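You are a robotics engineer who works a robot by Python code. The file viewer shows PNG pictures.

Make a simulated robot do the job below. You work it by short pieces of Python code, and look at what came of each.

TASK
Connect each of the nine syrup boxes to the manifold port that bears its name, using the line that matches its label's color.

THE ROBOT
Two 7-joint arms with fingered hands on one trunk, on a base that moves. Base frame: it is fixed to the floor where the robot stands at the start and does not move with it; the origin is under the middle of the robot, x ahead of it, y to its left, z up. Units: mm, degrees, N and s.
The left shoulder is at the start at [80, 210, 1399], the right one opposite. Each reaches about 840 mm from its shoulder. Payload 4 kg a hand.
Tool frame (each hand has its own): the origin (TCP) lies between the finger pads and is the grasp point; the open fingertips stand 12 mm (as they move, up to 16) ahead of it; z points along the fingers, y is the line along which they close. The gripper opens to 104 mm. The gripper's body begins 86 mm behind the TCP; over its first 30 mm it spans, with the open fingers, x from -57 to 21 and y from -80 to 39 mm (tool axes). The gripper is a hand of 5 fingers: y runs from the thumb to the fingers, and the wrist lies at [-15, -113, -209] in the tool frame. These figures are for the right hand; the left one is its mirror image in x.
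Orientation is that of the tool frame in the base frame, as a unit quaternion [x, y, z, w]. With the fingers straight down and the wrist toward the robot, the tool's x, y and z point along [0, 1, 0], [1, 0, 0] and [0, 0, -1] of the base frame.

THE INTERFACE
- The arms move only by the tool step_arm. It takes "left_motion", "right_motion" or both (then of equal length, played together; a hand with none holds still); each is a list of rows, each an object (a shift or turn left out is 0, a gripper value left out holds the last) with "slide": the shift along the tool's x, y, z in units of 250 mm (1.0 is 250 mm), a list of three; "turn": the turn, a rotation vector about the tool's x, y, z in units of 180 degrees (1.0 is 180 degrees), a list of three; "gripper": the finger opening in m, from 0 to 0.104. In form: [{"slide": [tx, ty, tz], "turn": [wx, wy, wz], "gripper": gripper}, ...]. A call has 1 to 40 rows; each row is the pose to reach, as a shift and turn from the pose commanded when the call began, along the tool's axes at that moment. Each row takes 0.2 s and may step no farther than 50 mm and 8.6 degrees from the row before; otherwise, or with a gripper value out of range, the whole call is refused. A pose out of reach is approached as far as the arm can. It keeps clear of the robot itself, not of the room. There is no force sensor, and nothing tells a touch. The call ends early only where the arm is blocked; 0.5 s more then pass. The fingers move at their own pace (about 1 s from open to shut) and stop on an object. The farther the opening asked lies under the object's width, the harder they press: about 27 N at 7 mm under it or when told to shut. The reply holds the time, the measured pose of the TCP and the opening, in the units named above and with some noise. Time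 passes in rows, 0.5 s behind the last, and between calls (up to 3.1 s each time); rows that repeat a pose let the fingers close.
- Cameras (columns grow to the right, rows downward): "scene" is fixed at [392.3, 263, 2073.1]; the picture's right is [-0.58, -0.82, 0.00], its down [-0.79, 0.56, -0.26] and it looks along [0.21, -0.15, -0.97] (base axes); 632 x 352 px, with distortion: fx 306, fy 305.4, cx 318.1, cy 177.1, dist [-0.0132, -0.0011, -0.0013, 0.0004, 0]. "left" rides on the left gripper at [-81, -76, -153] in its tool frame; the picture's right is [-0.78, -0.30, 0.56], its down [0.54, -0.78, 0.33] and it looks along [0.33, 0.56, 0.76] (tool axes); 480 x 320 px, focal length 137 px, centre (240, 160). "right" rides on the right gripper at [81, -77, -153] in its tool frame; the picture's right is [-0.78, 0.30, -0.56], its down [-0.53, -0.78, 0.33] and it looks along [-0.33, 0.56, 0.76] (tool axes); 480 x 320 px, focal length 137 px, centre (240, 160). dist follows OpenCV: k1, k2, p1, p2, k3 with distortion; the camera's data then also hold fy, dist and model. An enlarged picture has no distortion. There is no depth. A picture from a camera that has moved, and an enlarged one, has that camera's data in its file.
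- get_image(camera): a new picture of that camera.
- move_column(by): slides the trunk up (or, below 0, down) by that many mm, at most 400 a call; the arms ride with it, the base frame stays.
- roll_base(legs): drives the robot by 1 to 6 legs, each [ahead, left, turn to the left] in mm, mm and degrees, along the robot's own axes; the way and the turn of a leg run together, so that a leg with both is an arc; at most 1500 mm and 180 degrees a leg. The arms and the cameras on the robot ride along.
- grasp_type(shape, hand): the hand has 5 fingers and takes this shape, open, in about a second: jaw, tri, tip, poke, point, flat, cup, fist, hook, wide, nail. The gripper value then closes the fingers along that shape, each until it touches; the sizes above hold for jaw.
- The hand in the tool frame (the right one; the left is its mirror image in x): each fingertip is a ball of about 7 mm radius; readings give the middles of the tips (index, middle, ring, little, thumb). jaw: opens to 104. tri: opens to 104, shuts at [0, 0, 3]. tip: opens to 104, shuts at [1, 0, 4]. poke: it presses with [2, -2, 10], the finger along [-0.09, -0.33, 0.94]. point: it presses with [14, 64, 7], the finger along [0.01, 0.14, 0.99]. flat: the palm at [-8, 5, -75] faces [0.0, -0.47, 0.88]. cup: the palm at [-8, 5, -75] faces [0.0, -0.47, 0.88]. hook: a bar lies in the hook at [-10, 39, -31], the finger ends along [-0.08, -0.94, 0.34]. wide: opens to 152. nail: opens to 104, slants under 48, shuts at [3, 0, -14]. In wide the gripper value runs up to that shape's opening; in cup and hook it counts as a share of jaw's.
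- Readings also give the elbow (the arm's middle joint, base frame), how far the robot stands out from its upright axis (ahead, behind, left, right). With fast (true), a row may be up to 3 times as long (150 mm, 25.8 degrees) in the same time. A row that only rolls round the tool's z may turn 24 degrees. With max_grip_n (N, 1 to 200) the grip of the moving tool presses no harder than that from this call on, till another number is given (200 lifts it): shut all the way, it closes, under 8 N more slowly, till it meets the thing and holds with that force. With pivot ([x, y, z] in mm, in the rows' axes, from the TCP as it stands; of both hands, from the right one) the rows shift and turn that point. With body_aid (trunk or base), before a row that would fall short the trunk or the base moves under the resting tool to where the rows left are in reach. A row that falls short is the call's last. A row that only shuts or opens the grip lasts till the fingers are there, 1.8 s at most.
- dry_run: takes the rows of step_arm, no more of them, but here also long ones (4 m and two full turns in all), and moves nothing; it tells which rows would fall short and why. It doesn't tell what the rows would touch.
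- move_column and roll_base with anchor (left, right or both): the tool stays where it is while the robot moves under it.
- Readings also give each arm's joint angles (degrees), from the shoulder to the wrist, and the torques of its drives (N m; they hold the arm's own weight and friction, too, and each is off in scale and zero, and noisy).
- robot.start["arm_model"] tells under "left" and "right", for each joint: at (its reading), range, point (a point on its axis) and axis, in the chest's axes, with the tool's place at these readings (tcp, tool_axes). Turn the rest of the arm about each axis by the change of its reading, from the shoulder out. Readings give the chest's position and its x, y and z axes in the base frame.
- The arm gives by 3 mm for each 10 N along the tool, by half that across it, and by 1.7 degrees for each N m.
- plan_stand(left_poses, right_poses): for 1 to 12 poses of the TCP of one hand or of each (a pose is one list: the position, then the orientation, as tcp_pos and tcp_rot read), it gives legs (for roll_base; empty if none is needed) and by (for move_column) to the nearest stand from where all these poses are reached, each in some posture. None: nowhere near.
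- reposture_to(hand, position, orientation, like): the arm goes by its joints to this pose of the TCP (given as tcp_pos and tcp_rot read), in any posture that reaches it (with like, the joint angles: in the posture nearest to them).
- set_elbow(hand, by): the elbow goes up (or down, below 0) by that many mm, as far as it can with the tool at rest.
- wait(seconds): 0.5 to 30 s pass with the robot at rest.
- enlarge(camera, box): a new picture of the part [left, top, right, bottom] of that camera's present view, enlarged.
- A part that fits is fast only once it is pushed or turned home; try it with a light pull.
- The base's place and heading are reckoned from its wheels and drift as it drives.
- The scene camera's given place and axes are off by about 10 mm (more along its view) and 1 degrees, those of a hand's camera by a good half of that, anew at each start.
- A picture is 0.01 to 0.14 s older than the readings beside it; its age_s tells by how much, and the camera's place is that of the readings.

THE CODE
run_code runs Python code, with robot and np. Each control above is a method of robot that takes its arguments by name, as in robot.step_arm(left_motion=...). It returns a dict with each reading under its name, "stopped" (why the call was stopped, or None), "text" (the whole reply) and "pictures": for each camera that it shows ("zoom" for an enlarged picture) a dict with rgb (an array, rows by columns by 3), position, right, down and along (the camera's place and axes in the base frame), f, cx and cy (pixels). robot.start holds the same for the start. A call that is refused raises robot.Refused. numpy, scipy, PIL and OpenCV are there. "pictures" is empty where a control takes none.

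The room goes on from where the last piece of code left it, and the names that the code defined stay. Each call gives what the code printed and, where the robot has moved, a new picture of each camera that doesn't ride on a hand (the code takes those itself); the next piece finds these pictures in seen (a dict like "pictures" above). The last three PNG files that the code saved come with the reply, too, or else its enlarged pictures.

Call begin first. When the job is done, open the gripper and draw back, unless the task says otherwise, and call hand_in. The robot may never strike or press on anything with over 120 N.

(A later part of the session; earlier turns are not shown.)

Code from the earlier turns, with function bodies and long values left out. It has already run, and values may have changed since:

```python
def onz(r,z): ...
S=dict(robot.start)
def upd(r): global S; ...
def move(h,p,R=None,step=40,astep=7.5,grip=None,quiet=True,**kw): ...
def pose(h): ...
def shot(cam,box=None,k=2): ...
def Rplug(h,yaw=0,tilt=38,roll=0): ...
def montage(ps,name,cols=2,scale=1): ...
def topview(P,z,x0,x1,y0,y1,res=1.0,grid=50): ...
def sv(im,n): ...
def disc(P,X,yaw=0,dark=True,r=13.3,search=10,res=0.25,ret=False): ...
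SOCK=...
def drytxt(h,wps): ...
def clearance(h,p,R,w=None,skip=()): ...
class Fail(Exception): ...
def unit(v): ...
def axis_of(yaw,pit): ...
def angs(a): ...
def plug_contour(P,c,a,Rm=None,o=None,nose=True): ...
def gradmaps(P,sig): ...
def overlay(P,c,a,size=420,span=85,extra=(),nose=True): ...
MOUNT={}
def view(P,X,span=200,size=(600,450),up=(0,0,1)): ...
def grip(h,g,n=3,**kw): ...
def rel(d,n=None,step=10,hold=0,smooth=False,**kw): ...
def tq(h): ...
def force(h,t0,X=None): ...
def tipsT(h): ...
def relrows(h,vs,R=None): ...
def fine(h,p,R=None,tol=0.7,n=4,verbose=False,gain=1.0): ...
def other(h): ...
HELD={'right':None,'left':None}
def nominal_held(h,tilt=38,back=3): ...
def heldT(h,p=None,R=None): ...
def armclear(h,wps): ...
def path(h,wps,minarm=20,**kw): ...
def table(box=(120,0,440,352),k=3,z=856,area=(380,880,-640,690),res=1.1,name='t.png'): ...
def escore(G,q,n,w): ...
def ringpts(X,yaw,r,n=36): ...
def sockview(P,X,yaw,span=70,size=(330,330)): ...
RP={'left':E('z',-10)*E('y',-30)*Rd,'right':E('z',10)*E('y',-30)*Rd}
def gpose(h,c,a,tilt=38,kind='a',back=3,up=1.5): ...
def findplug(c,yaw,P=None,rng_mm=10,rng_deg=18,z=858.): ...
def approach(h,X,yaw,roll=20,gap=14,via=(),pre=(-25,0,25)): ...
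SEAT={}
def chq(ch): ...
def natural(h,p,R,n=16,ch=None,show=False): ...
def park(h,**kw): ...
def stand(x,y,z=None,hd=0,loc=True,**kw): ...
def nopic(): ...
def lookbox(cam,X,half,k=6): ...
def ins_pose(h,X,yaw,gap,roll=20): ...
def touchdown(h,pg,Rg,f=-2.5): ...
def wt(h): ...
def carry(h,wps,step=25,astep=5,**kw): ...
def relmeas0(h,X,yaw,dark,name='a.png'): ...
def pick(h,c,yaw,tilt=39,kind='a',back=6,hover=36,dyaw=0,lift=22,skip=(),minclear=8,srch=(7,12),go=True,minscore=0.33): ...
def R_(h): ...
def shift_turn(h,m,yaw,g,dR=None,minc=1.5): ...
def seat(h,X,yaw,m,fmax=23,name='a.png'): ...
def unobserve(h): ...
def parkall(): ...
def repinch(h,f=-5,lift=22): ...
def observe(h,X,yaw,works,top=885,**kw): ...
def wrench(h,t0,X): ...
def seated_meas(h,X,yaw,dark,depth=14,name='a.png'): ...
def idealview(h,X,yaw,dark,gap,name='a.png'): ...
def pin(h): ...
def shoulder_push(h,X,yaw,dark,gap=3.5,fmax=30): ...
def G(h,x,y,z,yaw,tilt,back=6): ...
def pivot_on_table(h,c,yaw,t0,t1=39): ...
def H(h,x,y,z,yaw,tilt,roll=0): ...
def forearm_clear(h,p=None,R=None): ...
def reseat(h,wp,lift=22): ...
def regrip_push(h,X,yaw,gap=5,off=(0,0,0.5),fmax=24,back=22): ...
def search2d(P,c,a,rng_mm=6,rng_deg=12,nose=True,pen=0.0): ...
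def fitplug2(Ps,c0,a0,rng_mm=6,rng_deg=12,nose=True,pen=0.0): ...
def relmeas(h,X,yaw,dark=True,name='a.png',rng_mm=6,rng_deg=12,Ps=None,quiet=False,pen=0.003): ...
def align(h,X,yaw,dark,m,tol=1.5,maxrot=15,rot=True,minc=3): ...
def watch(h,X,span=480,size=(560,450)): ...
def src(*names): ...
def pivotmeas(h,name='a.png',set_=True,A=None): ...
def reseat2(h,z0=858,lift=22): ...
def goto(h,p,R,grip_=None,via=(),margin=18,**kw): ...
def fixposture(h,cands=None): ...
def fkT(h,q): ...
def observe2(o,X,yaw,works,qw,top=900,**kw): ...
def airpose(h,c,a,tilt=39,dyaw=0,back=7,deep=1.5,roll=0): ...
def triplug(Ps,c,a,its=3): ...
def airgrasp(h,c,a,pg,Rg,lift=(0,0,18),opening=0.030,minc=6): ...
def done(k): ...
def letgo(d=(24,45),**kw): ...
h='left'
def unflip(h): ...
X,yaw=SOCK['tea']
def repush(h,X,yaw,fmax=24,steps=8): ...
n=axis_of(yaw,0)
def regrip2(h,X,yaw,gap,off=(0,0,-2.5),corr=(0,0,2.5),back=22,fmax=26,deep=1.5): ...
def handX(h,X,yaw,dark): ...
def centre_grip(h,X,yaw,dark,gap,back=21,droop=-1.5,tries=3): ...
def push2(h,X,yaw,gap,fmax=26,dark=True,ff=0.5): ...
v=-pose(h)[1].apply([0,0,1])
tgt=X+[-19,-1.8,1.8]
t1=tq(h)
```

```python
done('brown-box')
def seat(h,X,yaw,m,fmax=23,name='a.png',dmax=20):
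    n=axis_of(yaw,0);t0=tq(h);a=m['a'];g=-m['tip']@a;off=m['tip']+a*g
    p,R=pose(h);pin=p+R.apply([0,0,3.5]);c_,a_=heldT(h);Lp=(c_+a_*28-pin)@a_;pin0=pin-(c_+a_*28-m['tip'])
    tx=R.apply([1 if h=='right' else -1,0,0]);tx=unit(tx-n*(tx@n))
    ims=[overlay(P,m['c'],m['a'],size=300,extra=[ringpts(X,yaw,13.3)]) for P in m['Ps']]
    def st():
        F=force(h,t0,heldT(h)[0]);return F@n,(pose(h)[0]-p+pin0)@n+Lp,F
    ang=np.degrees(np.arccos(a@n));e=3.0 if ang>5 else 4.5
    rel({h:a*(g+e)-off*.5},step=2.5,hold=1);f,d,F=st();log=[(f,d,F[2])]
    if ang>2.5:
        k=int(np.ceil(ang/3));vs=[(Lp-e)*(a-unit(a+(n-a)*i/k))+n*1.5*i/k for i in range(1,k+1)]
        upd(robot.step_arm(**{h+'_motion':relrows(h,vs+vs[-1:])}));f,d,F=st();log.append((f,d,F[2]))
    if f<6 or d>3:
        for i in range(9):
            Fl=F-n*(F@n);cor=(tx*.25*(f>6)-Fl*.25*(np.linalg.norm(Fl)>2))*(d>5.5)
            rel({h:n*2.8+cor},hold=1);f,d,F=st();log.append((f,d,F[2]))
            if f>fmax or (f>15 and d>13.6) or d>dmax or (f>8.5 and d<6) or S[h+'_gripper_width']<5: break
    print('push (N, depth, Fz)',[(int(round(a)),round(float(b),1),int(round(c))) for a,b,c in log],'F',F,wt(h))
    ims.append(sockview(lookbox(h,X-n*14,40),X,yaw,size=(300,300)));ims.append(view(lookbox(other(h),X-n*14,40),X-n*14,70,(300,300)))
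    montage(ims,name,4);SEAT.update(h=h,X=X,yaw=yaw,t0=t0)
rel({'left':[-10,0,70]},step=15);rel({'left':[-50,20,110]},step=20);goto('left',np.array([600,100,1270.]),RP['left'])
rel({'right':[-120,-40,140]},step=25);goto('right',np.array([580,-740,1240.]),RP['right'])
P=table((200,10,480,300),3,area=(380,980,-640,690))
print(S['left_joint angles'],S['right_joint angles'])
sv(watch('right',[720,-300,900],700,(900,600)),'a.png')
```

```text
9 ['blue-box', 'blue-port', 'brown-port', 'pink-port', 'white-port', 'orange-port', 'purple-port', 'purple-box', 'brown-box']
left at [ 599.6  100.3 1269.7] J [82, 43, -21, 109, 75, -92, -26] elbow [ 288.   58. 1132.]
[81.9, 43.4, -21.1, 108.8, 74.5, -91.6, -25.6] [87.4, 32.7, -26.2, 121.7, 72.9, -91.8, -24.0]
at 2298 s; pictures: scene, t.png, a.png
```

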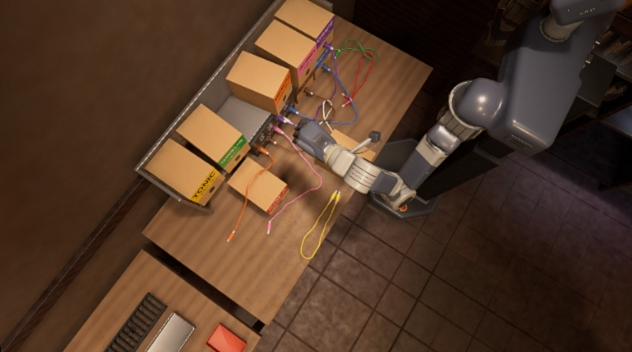

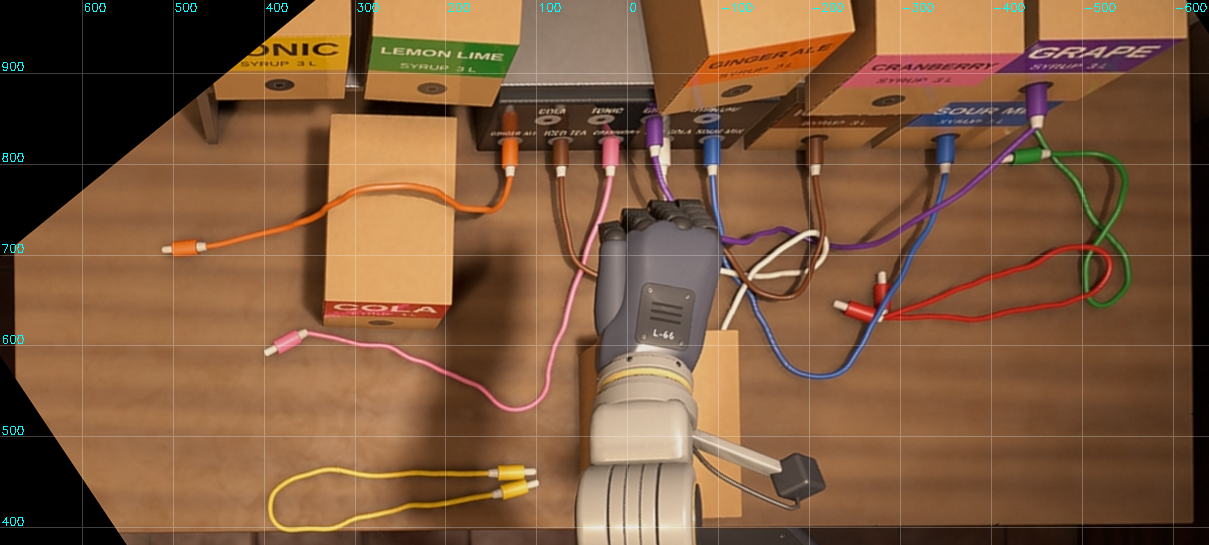

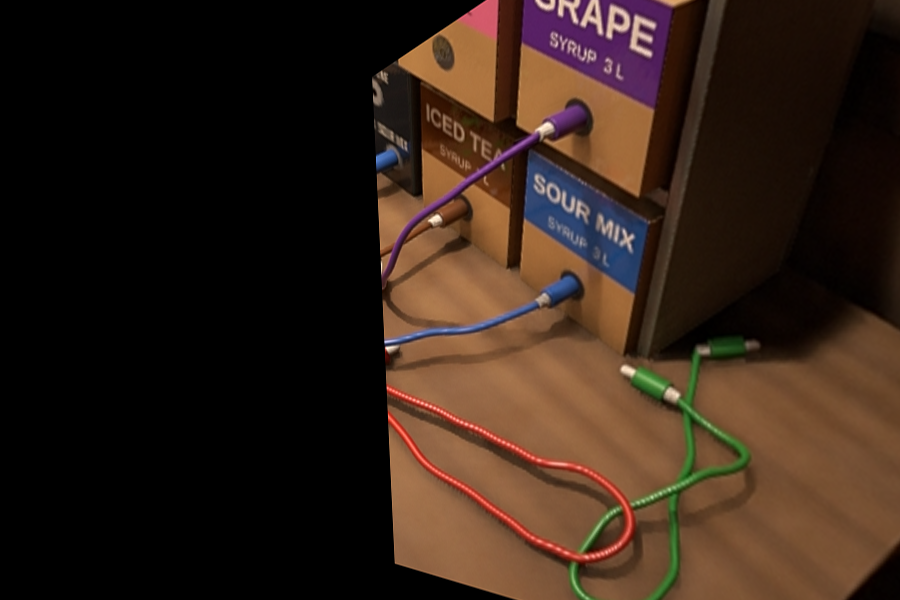

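```python
cp,yp=findplug([602,377],120)
for t in(0,-15,-28):
    A_=gpose('left',cp,axis_of(yp,0),t,'b',0);print(t,clearance('left',*A_,34,('table',)))
A_=gpose('left',cp,axis_of(yp,0),-15,'b',0);B_=gpose('left',[525,440,858],axis_of(70,0),-15,'b',0);C_=G('right',525,440,858,70,39)
for ch in((170,250,1385,0),(170,330,1385,0),(165,400,1385,10),(165,400,1385,-10)):
    print(ch)
    for hh,w in(('left',A_),('left',B_),('right',C_)): natural(hh,*w,ch=ch,show=1,n=8)
X,yaw=SOCK['cran'];HELD['right']=nominal_held('right',39,6)
for r in(55,70): print(r,clearance('right',*ins_pose('right',X,yaw,-14,r),14))
for y in(150,80,0): natural('right',*ins_pose('right',X,yaw,-14,60),ch=(200,y,1375,0),show=1,n=8)
HELD['right']=None;nopic()
```

```text
found [604.1 374.1 858. ] yaw 117.7 score 0.53
0 (np.float64(17.8), 'cola', 16)
-15 (np.float64(36.9), 'cola', 1)
-28 (np.float64(37.0), 'cola', 1)
(170, 250, 1385, 0)
    35 56 [ 14. -10. -27.  89. -24. -45.  56.] [ 180.  451. 1092.]
    31 52 [ 14. -13.   7.  92.  40. -63. -49.] [ 164.  436. 1097.]
    33 39 [-49.  10. -24.  64. -50. -50. 133.] [ 276.   58. 1086.]
(170, 330, 1385, 0)
    35 62 [ 35.  -4. -66.  83. -34. -53.  77.] [ 215.  538. 1087.]
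    35 49 [-13. -17.  10.  94.  33. -49. -26.] [ 145.  560. 1103.]
    35 54 [ 12. -12. -59.  77. -57. -32. 114.] [ 176.  117. 1093.]
(165, 400, 1385, 10)
    35 50 [-10.  24. -64.  66. -18. -65. 103.] [ 318.  637. 1108.]
    35 59 [ 12.  -7. -34.  87.  19. -47. -13.] [ 150.  609. 1090.]
    35 40 [  4. -26. -26.  89. -50. -18.  99.] [ 132.  182. 1123.]
(165, 400, 1385, -10)
    35 52 [-15.   1. -23.  81. -36. -63.  92.] [ 270.  605. 1085.]
    35 44 [-26. -22.  12.  97.  20. -39.   0.] [ 172.  665. 1113.]
    35 56 [-21. -10. -26.  80. -40. -26.  98.] [ 138.  156. 1093.]
55 (np.float64(11.3), 'cran', 0)
70 (np.float64(11.3), 'cran', 0)
    35 40 [ 62.  39. -51.  77.  50. -75. 108.] [ 348. -225. 1133.]
    35 41 [ 59.  35. -57.  85.  45. -74. 119.] [ 347. -281. 1124.]
    35 37 [ 37.  25. -37.  90.  28. -78. 123.] [ 358. -287. 1096.]
at 2298 s; pictures: n.png
```

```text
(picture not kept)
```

```python
park('right',fw=400,side=360);park('left',fw=400,side=360)
stand(168,350,1385,8)
h='left';cp,yp=findplug(cp,yp)
pg,Rg=gpose(h,cp,axis_of(yp,0),-15,'b',0)
goto(h,pg+[-10,20,170],Rg,grip_=0.034)
print(S['left_joint angles'],natural(h,pg,Rg))
pick(h,cp,yp,tilt=-15,kind='b',back=0)
```

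```text
drift [1.07, -4.32, 0.2] n 224 med 0.23
chest [ 167.9  347.2 1384.1] heading 7.6
found [603.9 373.8 858. ] yaw 116.9 score 0.53
[15.8, 20.4, -68.6, 106.2, -13.0, -90.1, 76.9] [-38.4   5.6  -4.7  76.4 -31.4 -55.5  79.5]
plug [605.  373.2 860. ] yaw 118.5 score 0.58
touch F -7.3 err [ 1.4  1.3 -0.3] w 19.4 w 16.9 tips [[-0.1, 10.5, 1.9], [0.2, -15.3, 2.4]]
at 2322 s; pictures: scene, a.png
```

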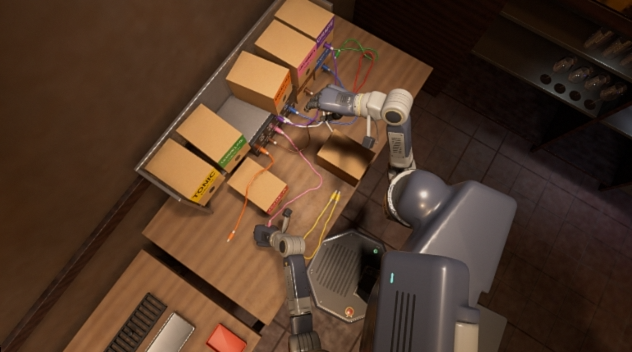

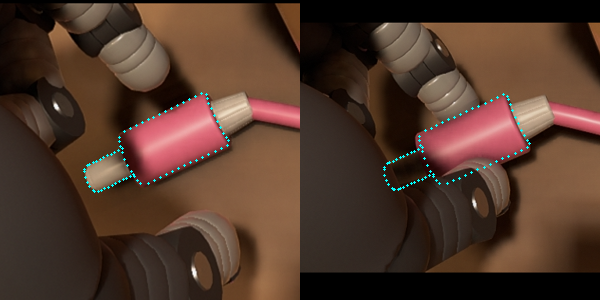

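```python
pg,Rg=gpose(h,[545,450,858],axis_of(80,0),-15,'b',0)
carry(h,[(pg+[0,0,20],Rg)],step=12,astep=5,skip=('table',))
print(touchdown(h,pg,Rg,-2));grip(h,0.026,3);grip(h,0.034,3);rel({h:[0,0,50]},step=10);HELD[h]=None
path(h,[(pg+[40,130,260],Rplug(h,-50,40))],quiet=True);park('left',fw=400,side=380)
P=table((160,60,440,320),3,area=(380,980,-400,690))
```

```text
carried, w [16.3] J [28, -13, -33, 94, 18, -51, -18]
(np.float64(-2.035041376319829), array([ 0.2,  0.6, -1.9]))
at 2341 s; pictures: scene, t.png
```

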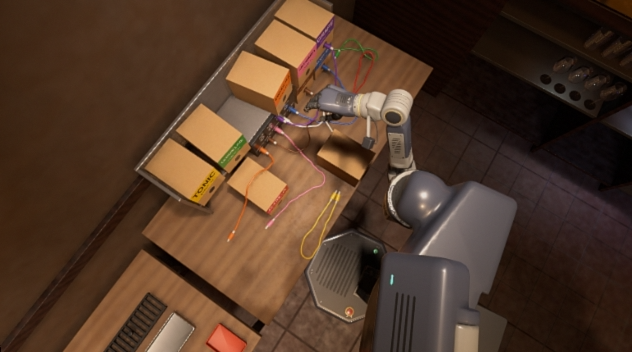

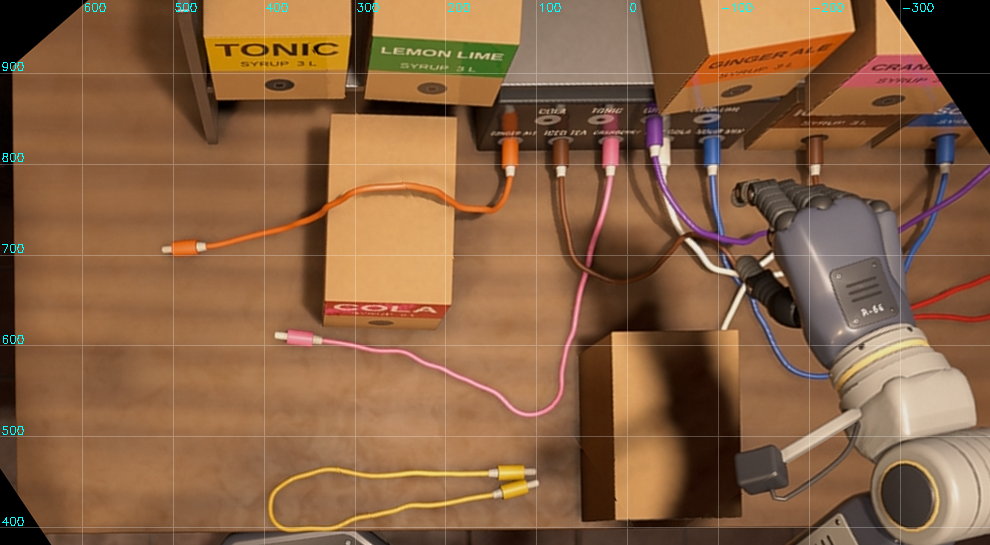

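```python
h='left';cp,yp=findplug([608,362],85)
pg,Rg=gpose(h,cp,axis_of(yp,0),-20,'b',5);print(clearance(h,pg,Rg,34,('table',)),[(dy,float(clearance(h,*gpose(h,cp,axis_of(yp+dy,0),-25,'b',5),34,('table',))[0])) for dy in(-12,0,12)])
goto(h,pg+[-20,30,170],Rg,grip_=0.034)
print(S['left_joint angles'],natural(h,pg,Rg))
pick(h,cp,yp,tilt=-25,kind='b',back=5,minclear=5)
```

```text
found [608.2 360.1 858. ] yaw 82.7 score 0.52
(np.float64(8.0), 'cola', 0) [(-12, 3.4), (0, 8.0), (12, 13.0)]
[24.8, 9.2, -52.4, 108.2, 14.0, -72.7, 22.6] [ 13.7   7.1 -47.2  75.5  12.7 -39.4  20.2]
plug [608.6 360.5 860. ] yaw 82.7 score 0.39
touch F -4.6 err [ 0.1 -0.4 -1.2] w 20.7 w 16.9 tips [[-1.3, 11.3, 2.8], [-2.9, -14.6, 3.2]]
at 2356 s; pictures: scene, a.png
```

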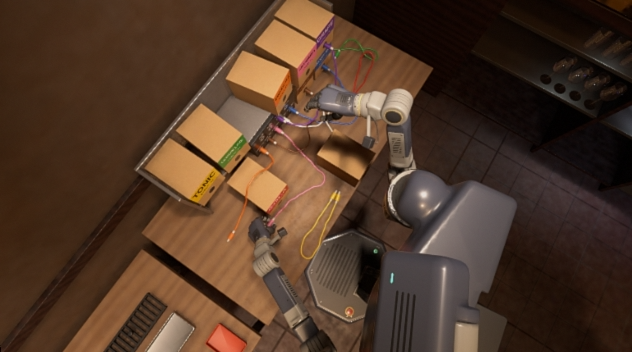

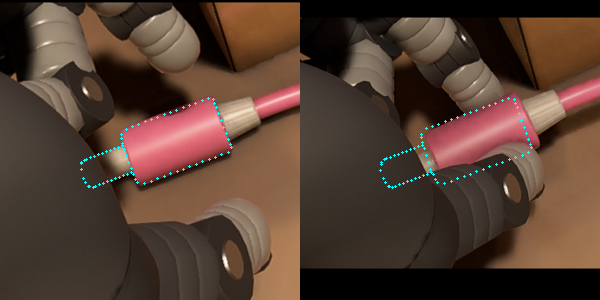

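```python
wps=[H(h,575,355,905,-97,25),H(h,570,340,1040,-97,30),H(h,620,260,1200,-95,45),H(h,660,200,1290,-90,60)]
print(drytxt(h,wps)[:250],armclear(h,wps))
carry(h,wps,step=22,astep=5)
def pinchview(h,k=3): 
    p=pin(h);return view(lookbox(h,p,80,k),p,130,(400,400),up=pose(h)[1].apply([0,1,0]))
ims=[pinchview(h)]
grip(h,0.0,5,max_grip_n=6);ims.append(pinchview(h));print(wt(h))
grip(h,0.0,3,max_grip_n=200);montage(ims,'a.png',2);print(wt(h))
P=table((160,60,440,320),3,area=(380,980,-400,690))
```

```text
every row is in reach (141, 180)
carried, w [17.0, 17.0, 17.3, 14.4] J [-8, 48, -38, 97, 32, -65, 75]
w 9.2 tips [[-1.4, 7.9, 2.2], [-0.7, -9.8, 1.8]]
w 0.2 tips [[-5.0, -12.9, -4.3], [5.5, 8.3, -3.8]]
at 2367 s; pictures: scene, a.png, t.png
```

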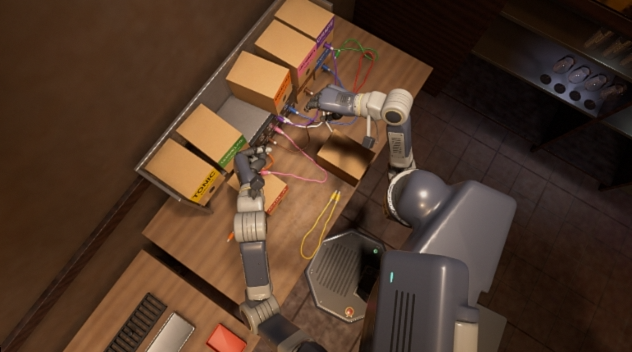

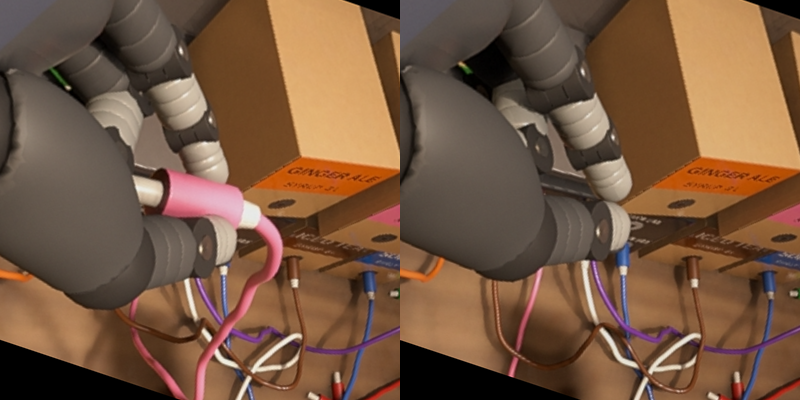

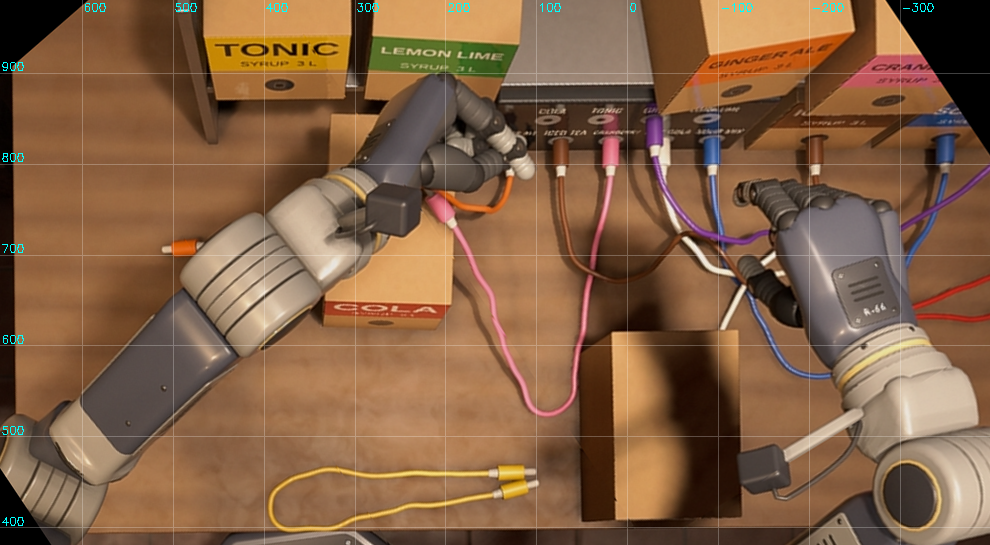

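```python
HELD[h]=None;grip(h,0.03,4)
path(h,[H(h,640,380,1290,-60,55)],quiet=True);park('left',fw=400,side=380)
P=lookbox('scene',[700,215,990],53);sv(topview(P,990,600,820,100,360,.4,50),'a.png')
cp,yp=findplug([712,215],35,P,14,24,z=992.)
```

```text
found [710.3 221.2 992. ] yaw 35.0 score 0.34
at 2374 s; pictures: scene, a.png
```

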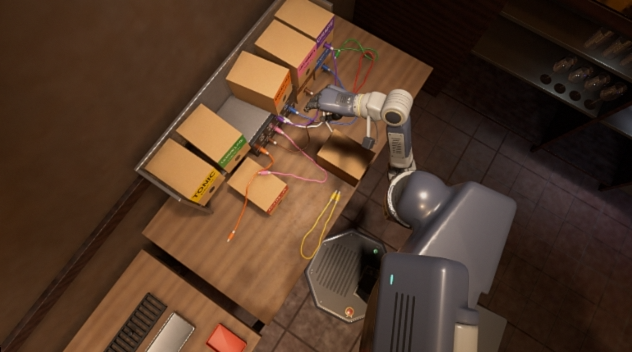

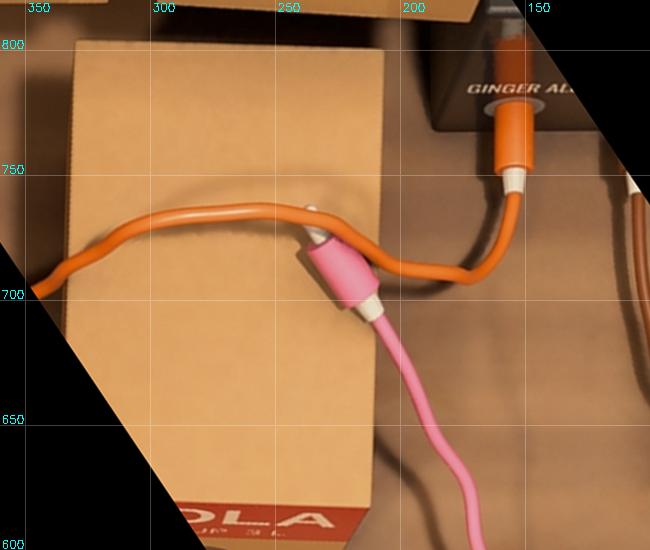

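```python
h='right'
pg,Rg=G(h,712,223,990,30,39,7);cv=Rg.apply(MOUNT[h][0]);hv=cv/cv[2]
goto(h,pg+[-60,-10,130],Rg,grip_=0.030);print(S['right_joint angles'],natural(h,pg,Rg))
path(h,[(pg+hv*45,Rg)],quiet=True,step=20)
A=lookbox(h,[715,225,992],40);cp,yp=findplug([712,223],35,A,7,12,z=993.)
montage([overlay(A,cp,axis_of(yp,0),size=500,span=120)],'a.png',1)
```

```text
[62.7, -3.6, -78.7, 126.7, -35.8, -83.4, 85.8] [ 32.1  -1.5 -45.3  99.1 -37.4 -59.9 101.8]
found [716.  219.9 993. ] yaw 30.8 score 0.38
at 2379 s; pictures: scene, a.png
```

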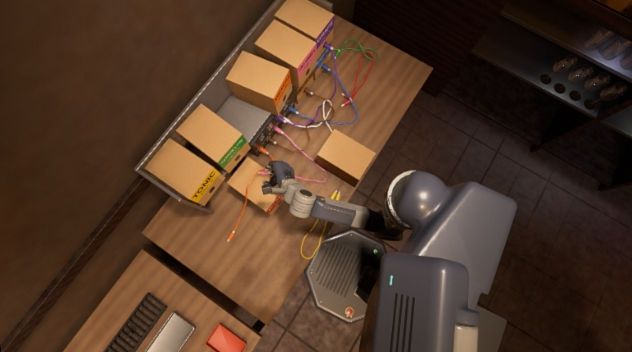

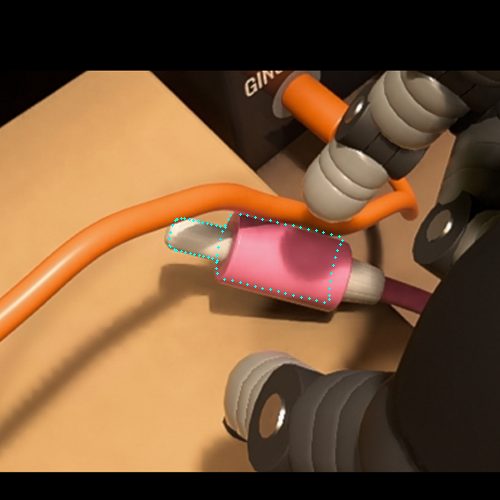

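```python
P2=A
path(h,[(pg+hv*45+[10,-130,25],Rg)],quiet=True,step=25);P1=lookbox(h,[715,222,995],40)
best=None
for pt in(5,15,25):
    c2,a2,s,e=fitplug2([P2,P1],[714,221,995],axis_of(32,pt),6,9)
    print(c2,angs(a2),s,e.round(1))
    if best is None or sum(s)>best[0]: best=(sum(s),c2,a2)
c2,a2=best[1:];c3,e,s=triplug([P2,P1],c2,a2);print(c3,angs(a2),e,s)
montage([overlay(P,c3,a2,size=450,span=120) for P in(P2,P1)],'a.png',2)
```

```text
[ 710.5  222.9 1001.6] [40.9 25.7] [0.4, 0.3] [-0.1  0.2  0.4  0.2 -0.2 -0.4]
[ 710.7  222.7 1003.2] [42.2 23.7] [0.41, 0.3] [-0.1  0.3  0.1  0.2 -0.3 -0.2]
[ 710.8  222.6 1002.8] [42.3 24.6] [0.41, 0.3] [-0.1  0.3 -0.1  0.2 -0.3  0. ]
[ 710.5  222.3 1002.5] [42.2 23.7] [0.3 0.3] [np.float64(0.41), np.float64(0.3)]
at 2381 s; pictures: scene, a.png
```

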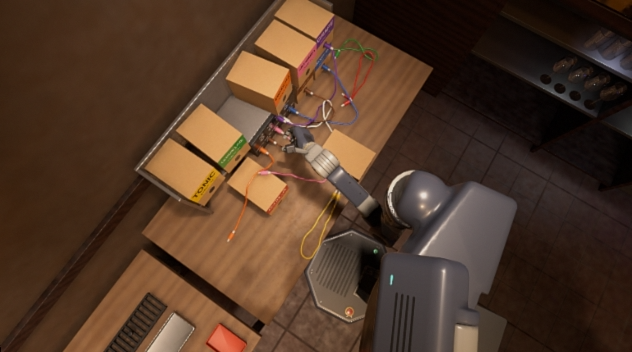

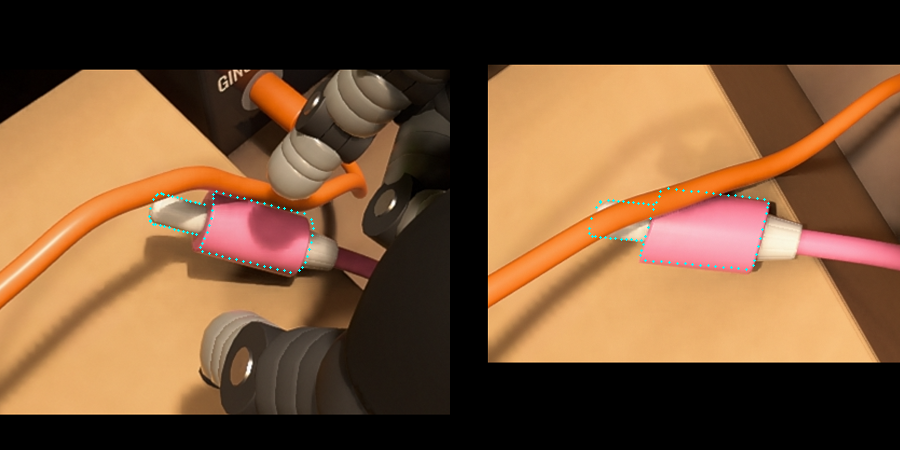

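```python
pg,Rg=airpose(h,c3,a2,62,-10,7,1.2,0);print(clearance(h,pg,Rg,30),clearance(h,pg,Rg,30,('cola',)))
zt=Rg.apply([0,0,1])
path(h,[(pg-zt*45+[0,0,25],Rg)],quiet=True,step=20);print(drytxt(h,[(pg,Rg)])[:100],S['right_joint angles'])
airgrasp(h,c3,a2,pg,Rg,lift=tuple(-axis_of(40,0)*35+[0,0,3]),minc=2)
```

```text
(np.float64(10.5), 'cola', 1) (np.float64(78.7), 'lemon', 0)
every row is in reach [39.5, -25.4, -30.1, 111.0, -24.0, -21.0, 84.6]
err [1.1 0.3 0.1] w 11.0 w 0.0 tips [[0.6, 5.1, 4.1], [0.0, -4.0, 3.0]]
at 2395 s; pictures: scene, a.png
```

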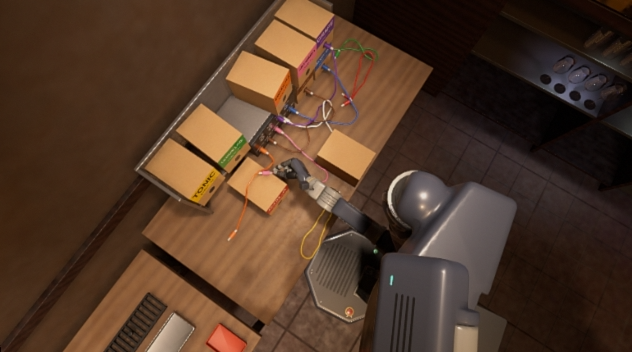

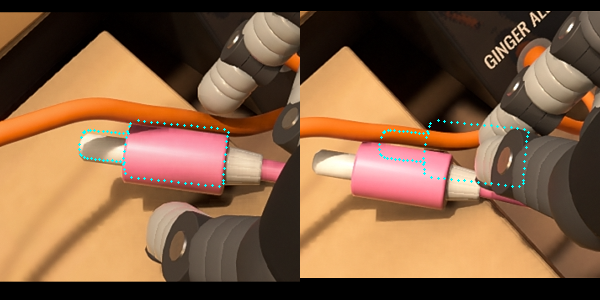

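```python
HELD[h]=None;rel({h:[0,0,8]},hold=1);grip(h,0.030,4);P2=lookbox(h,c3,40);pk=pose(h)
path(h,[(pk[0]+[30,-110,70],Rplug(h,35,40))],quiet=True,step=25);P1=lookbox(h,c3,40)
best=None
for pt in(0,12,24):
    c2,a2,s,e=fitplug2([P2,P1],[712,224,997],axis_of(40,pt),8,9)
    print(c2,angs(a2),s,e.round(1))
    if best is None or sum(s)>best[0]: best=(sum(s),c2,a2)
c2,a2=best[1:];c3,e,s=triplug([P2,P1],c2,a2);print(c3,angs(a2),e,s)
montage([overlay(P,c3,a2,size=450,span=120) for P in(P2,P1)],'a.png',2)
```

```text
[ 705.7  218.8 1001. ] [42.8 23.4] [0.39, 0.38] [ 0.1  0.3  0.4 -0.2 -0.2 -0.3]
[ 705.7  218.9 1000.8] [42.7 24.3] [0.4, 0.38] [ 0.1  0.3  0.2 -0.2 -0.2 -0.2]
[ 705.9  219.1 1000.6] [42.7 24.7] [0.4, 0.38] [ 0.1  0.3 -0.1 -0.1 -0.2  0. ]
[ 706.   219.1 1000.8] [42.7 24.3] [0.3 0.3] [np.float64(0.4), np.float64(0.38)]
at 2402 s; pictures: scene, a.png
```

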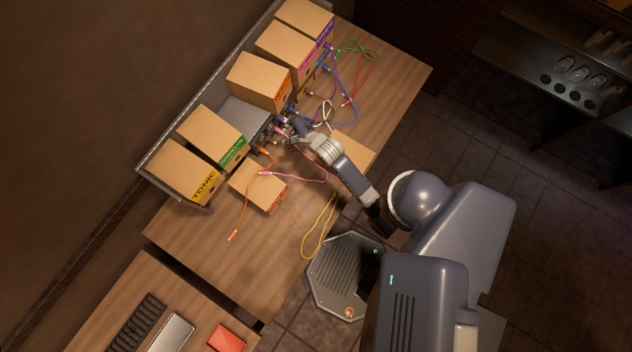

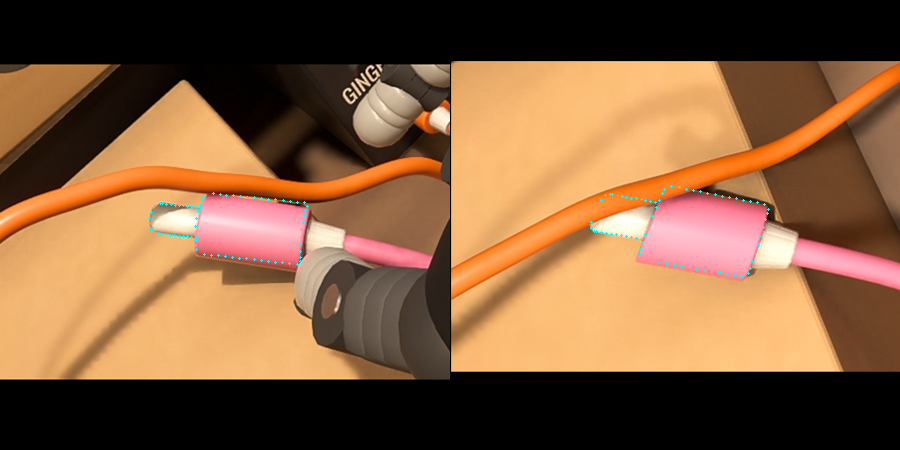

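```python
r=P2.ray(*P2.proj(c3));c4=onz(r,998.5);print(c4)
montage([overlay(P,c4,a2,size=450,span=120) for P in(P2,P1)],'b.png',2)
pg,Rg=airpose(h,c4,a2,55,-3,6.5,0,0);print(pg+Rg.apply([0,0,3.8]),clearance(h,pg,Rg,30))
zt=Rg.apply([0,0,1])
path(h,[(pg-zt*40+[0,0,22],Rg)],quiet=True,step=20);move(h,pg-zt*14+[0,0,6],Rg,step=8)
print(touchdown(h,pg,Rg,-1.8),tipsT(h)[[0,4]])
A=lookbox(h,c4,40);montage([overlay(A,c4,a2,size=450,span=100)],'a.png',1)
```

```text
[708.3 219.2 998.5]
[703.9 215.2 995.8] (np.float64(7.3), 'cola', 1)
(np.float64(-3.254886401716736), array([-0.9,  0.4, -2.8])) [[717.6 199.3 992.9]
 [689.1 233.6 993.9]]
at 2411 s; pictures: scene, b.png, a.png
```

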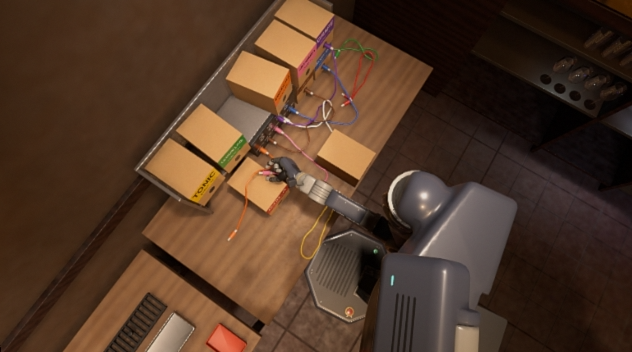

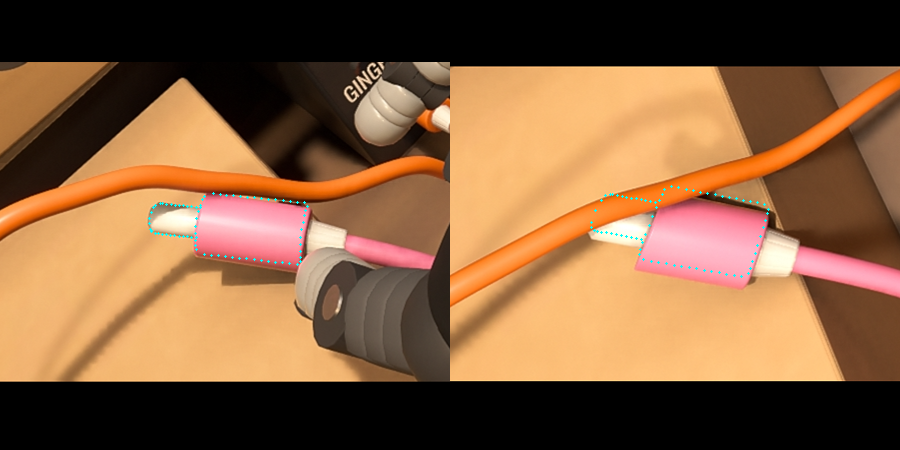

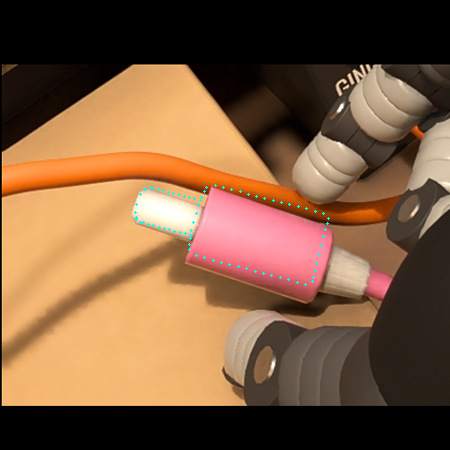

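```python
def score3(P,c,a,G=None):
    q,n_,w=plug_contour(P,c,a);k=P.f/((c-P.pos)@P.R.apply([0,0,1]))
    return float(escore(G if G is not None else gradmaps(P,max(.8,.45*k)),q[None],n_[None],w)[0])
Gs={id(P):gradmaps(P,max(.8,.45*P.f/200)) for P in(A,P1,P2)}
from scipy.optimize import minimize
def fit3(Ps,c,ya,pt):
    f=lambda x:-sum(score3(P,x[:3],axis_of(x[3]*3,x[4]*3),Gs[id(P)]) for P in Ps)
    x0=np.r_[c,ya/3,pt/3];r=minimize(f,x0,method='Nelder-Mead',options=dict(initial_simplex=np.vstack([x0,x0+np.eye(5)*1.2]),maxfev=260,xatol=.05,fatol=1e-3))
    return r.x[:3],r.x[3]*3,r.x[4]*3,-r.fun
res=[]
for z in(998,1002,1006,1010,1014):
    c_=onz(A.ray(*A.proj(c4+[-1,1.2,0])),z);o=fit3([A,P1,P2],c_,43,22);res.append(o);print(z,o[0],'%.1f %.1f %.2f'%o[1:])
c5,ya,pt,s=max(res,key=lambda o:o[3]);a5=axis_of(ya,pt)
montage([overlay(P,c5,a5,size=400,span=100) for P in(A,P2,P1)],'a.png',3)
```

```text
998 [706.  220.1 999.6] 41.3 27.6 1.33
1002 [706.  220.1 999.6] 41.3 27.5 1.33
1006 [ 703.6  216.9 1005.5] 42.0 27.6 1.07
1010 [ 702.2  217.2 1007.6] 52.1 34.8 0.87
1014 [ 695.6  218.3 1012.4] 44.7 30.6 0.84
at 2411 s; pictures: a.png
```

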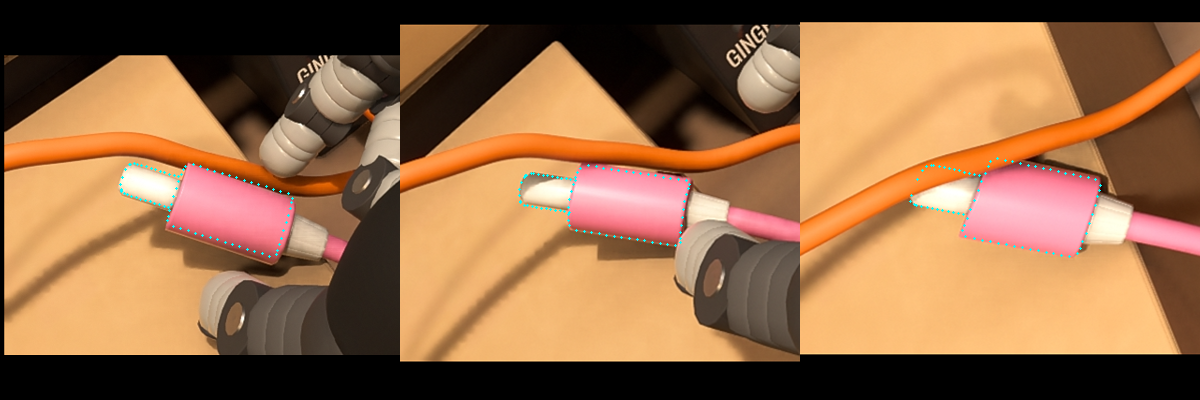

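```python
tgt=c5-a5*6.5-[0,0,.5];print(tgt,pin(h))
move(h,pose(h)[0]+tgt-pin(h),step=4);fine(h,pose(h)[0]+tgt-pin(h),tol=.7,n=3,gain=.7);print(pin(h),tipsT(h)[[0,4]])
grip(h,0.022,1);grip(h,0.0,4,max_grip_n=10);print(wt(h))
if S[h+'_gripper_width']>14.5: grip(h,0.0,3,max_grip_n=200);print(wt(h))
p,R=pose(h);HELD[h]=(R.inv().apply(c5-p),R.inv().apply(a5))
A=lookbox(h,c5,40);montage([overlay(A,c5,a5,size=400,span=100)],'a.png',1)
```

```text
[701.7 216.3 996.1] [702.7 215.3 993.3]
[702.6 216.8 996.5] [[717.4 200.4 996.5]
 [687.7 234.  997.7]]
w 15.2 tips [[0.4, 14.2, 4.2], [0.1, -11.2, 2.7]]
w 11.7 tips [[0.4, 14.2, 4.2], [-0.1, -9.6, 1.7]]
at 2417 s; pictures: scene, a.png
```

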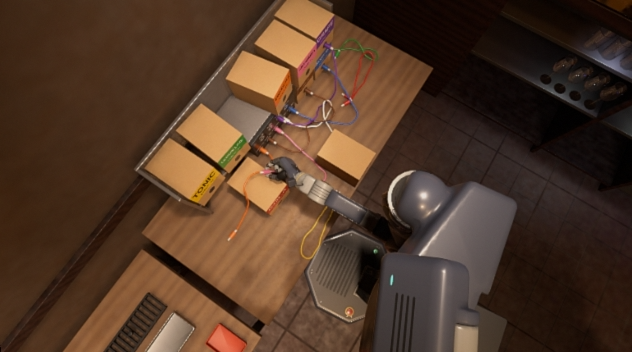

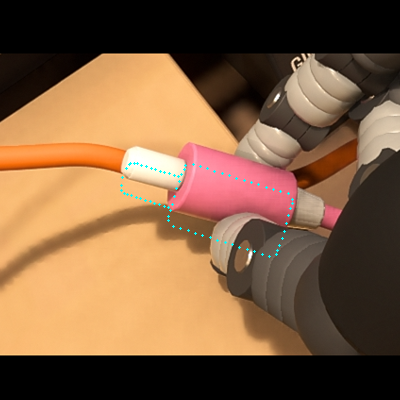

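```python
rel({h:[-25,8,14]},step=6,hold=1);print(wt(h))
ims=[view(lookbox(h,pin(h),60,4),pin(h),130,(400,400),up=pose(h)[1].apply([0,1,0]))]
pg,Rg=G(h,668,272,994,48,41)
path(h,[(pg+[-12,-12,24],Rg)],step=10,astep=4,quiet=True,skip=('cola',));print(wt(h))
pivotmeas(h,name=None,set_=False)
ims.append(view(lookbox(h,pin(h),60,4),pin(h),130,(400,400),up=pose(h)[1].apply([0,1,0])));montage(ims,'a.png',2)
```

```text
w 11.0 tips [[0.4, 14.2, 4.2], [0.2, -10.1, 1.6]]
w 11.0 tips [[0.4, 14.2, 4.2], [0.2, -10.1, 1.6]]
pivot (nose up) 9.0 coarse 0.0 ahead 2.7 off 7.9 len 35.3 score 0.35 [np.float64(0.24), np.float64(0.21), np.float64(0.29), np.float64(0.33), np.float64(0.35), np.float64(0.34), np.float64(0.35), np.float64(0.34), np.float64(0.34), np.float64(0.26), np.float64(0.19)]
at 2419 s; pictures: scene, a.png
```

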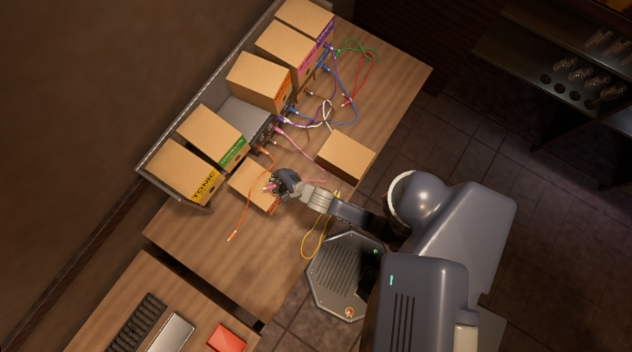

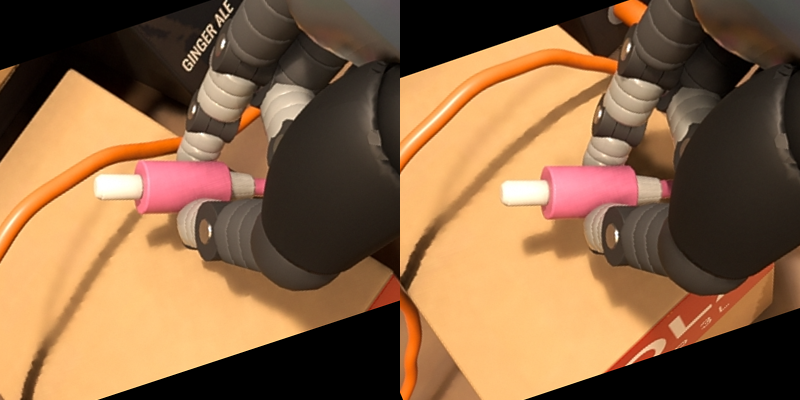

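```python
def relevel(h,pg,Rg,z0,opening=0.020,lift=20):
    print('down',touchdown(h,pg,Rg,-3),wt(h),tipsT(h)[[0,4],2])
    grip(h,opening,4);HELD[h]=nominal_held(h,40,6);c1,a1=heldT(h);A=lookbox(h,c1+a1*8,40)
    c,yw=findplug(c1,angs(a1)[0],A,10,21,z=z0);a=axis_of(yw,0);ims=[overlay(A,c,a,size=300)];montage(ims,'a.png',1)
    ds=((c-a*6.5)-pin(h))@axis_of(angs(a1)[0],0);print('shift along %.1f, heading error %.1f'%(ds,yw-angs(a1)[0]))
    if abs(ds)>14 or abs(yw-angs(a1)[0])>25: raise Fail('the plug has jumped')
    t0=tq(h);rel({h:axis_of(angs(a1)[0],0)*ds*(abs(ds)>1.5)+[0,0,3]},hold=1);t0=tq(h)
    for i in range(7):
        rel({h:[0,0,-1.3]},hold=1);F=force(h,t0)
        if F[2]<-2.5: break
    grip(h,0.0,4,max_grip_n=12);w1=S[h+'_gripper_width'];grip(h,0.0,3,max_grip_n=200);rel({h:[0,0,lift]},step=6,hold=1)
    c1,a1=heldT(h);A=lookbox(h,c1+a1*8,40);montage(ims+[overlay(A,c1,a1,size=300)],'a.png',2);print('w',w1,wt(h))
relevel(h,pg,Rg,994.)
```

```text
down (np.float64(-3.8371865314996474), array([-0.2, -0.7, -2.6])) w 11.0 tips [[0.4, 14.2, 4.2], [0.2, -10.1, 1.6]] [992.9 994.7]
found [668.8 269.2 994. ] yaw 59.9 score 0.40
shift along -0.9, heading error 12.0
w 17.5 w 14.3 tips [[0.8, 13.5, 2.7], [1.6, -11.7, 2.0]]
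at 2435 s; pictures: scene, a.png
```

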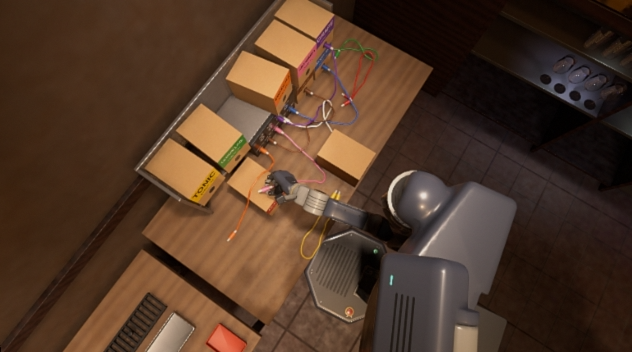

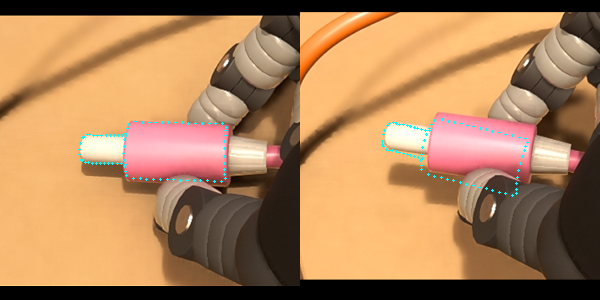

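```python
rel({h:[0,0,-10]},hold=1)
stand(195,170,None,0,anchor='right');print(pose(h)[0],wt(h),S['right_joint angles'])
X,yaw=SOCK['cran']
w1=ins_pose(h,X,yaw,14,62);w2=ins_pose(h,X,yaw,-14,62)
via=[H(h,665,240,1090,38,39,35),H(h,680,100,1230,20,39,70),H(h,685,-100,1220,5,39,70),H(h,715,-190,1080,0,39,65)]
print(drytxt(h,via+[w1,(w1[0]+[12,0,0],w1[1])])[:250],armclear(h,via+[w1]));q=natural(h,*w2);print(q.round())
nopic()
```

```text
drift [2.86, -1.12, -0.2] n 201 med 0.48
chest [ 195.3  170.3 1383.8] heading 0.9
[ 657.6  271.3 1004.9] w 14.3 tips [[0.8, 13.5, 2.7], [1.6, -11.7, 2.0]] [-7.6, 20.0, -59.7, 86.9, -32.6, -77.8, 127.1]
every row is in reach (197, 60)
[ 65.  41. -54.  72.  56. -72. 106.]
at 2439 s; pictures: scene, n.png
```

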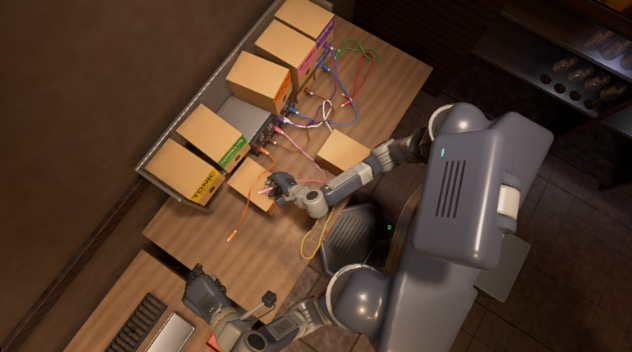

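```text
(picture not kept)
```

```python
w1,w2=approach(h,X,yaw,roll=62,via=via,pre=(-20,0,0))
print(wt(h),S['right_joint angles'])
observe('left',X,yaw,[w1,w2],top=960,camok=lambda c:c[1]>-50 and c[0]>580 and c[2]>1040,minang=35,n=8000,dist=(200,400))
m=relmeas0(h,X,yaw,True)
if S[h+'_gripper_width']<11: raise Fail('weak grip')
if m['ok'] and np.hypot(m['pitch'],m['dyaw'])<16:
    m=align(h,X,yaw,True,m,maxrot=10,minc=4)
    seat(h,X,yaw,m)
```

```text
clear (np.float64(39.3), 'cran', 0) (np.float64(11.3), 'cran', 0)
right at [ 746.6 -194.1 1038.9] err [-1.5 -1.  -0.6] ang 0.3 clear (np.float64(39.3), 'cran', 0) J [65, 33, -44, 79, 48, -79, 101] elbow [ 328. -184. 1126.]
w 14.0 tips [[0.6, 13.8, 4.0], [1.1, -10.6, 1.2]] [65.3, 33.0, -43.7, 78.9, 48.3, -78.8, 100.9]
left at [ 761.6   90.9 1034.8] err [-0.4 -0.8 -1.9] ang 0.1 clear (np.float64(34.9), 'lemon', 10) J [-3, 26, -52, 79, -34, -51, 66] elbow [ 394.  390. 1111.]
observer camera [ 608.   40. 1134.]
BAD gap 16.0 left -2.1 up -18.3 | yaw 20.1 pitch -36.0 | disc [0.73, 0.81] plug [0.45, 0.16] res 1.4 offpinch 9.1 ahead 6.2 w 14.4
at 2454 s; pictures: scene, a.png
```

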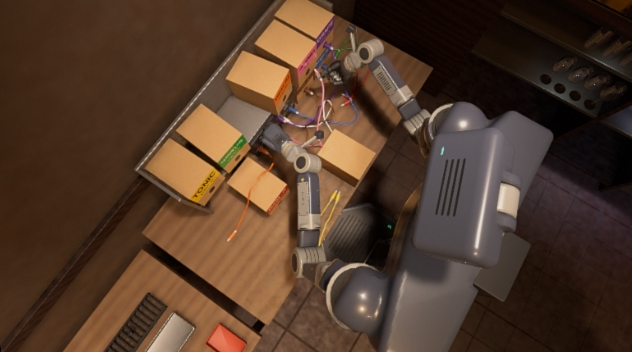

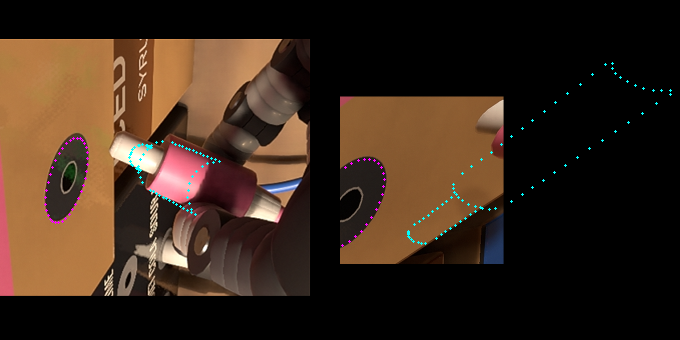

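```python
rel({h:[-30,0,0]},step=15)
pivotmeas(h,name='b.png',set_=False)
P=shot('scene',[230,30,420,200],4);sv(P.rgb,'s.png')
sv(shot('left',None,2).rgb,'a.png');print(wt(h))
```

```text
pivot (nose up) 24.3 coarse 30.0 ahead 5.5 off 11.8 len 35.8 score 0.52 [np.float64(0.31), np.float64(0.28), np.float64(0.31), np.float64(0.35), np.float64(0.36), np.float64(0.42), np.float64(0.42), np.float64(0.48), np.float64(0.52), np.float64(0.49), np.float64(0.44)]
w 14.4 tips [[2.7, 12.9, 2.4], [0.8, -12.3, 2.3]]
at 2456 s; pictures: scene, b.png, s.png, a.png
```

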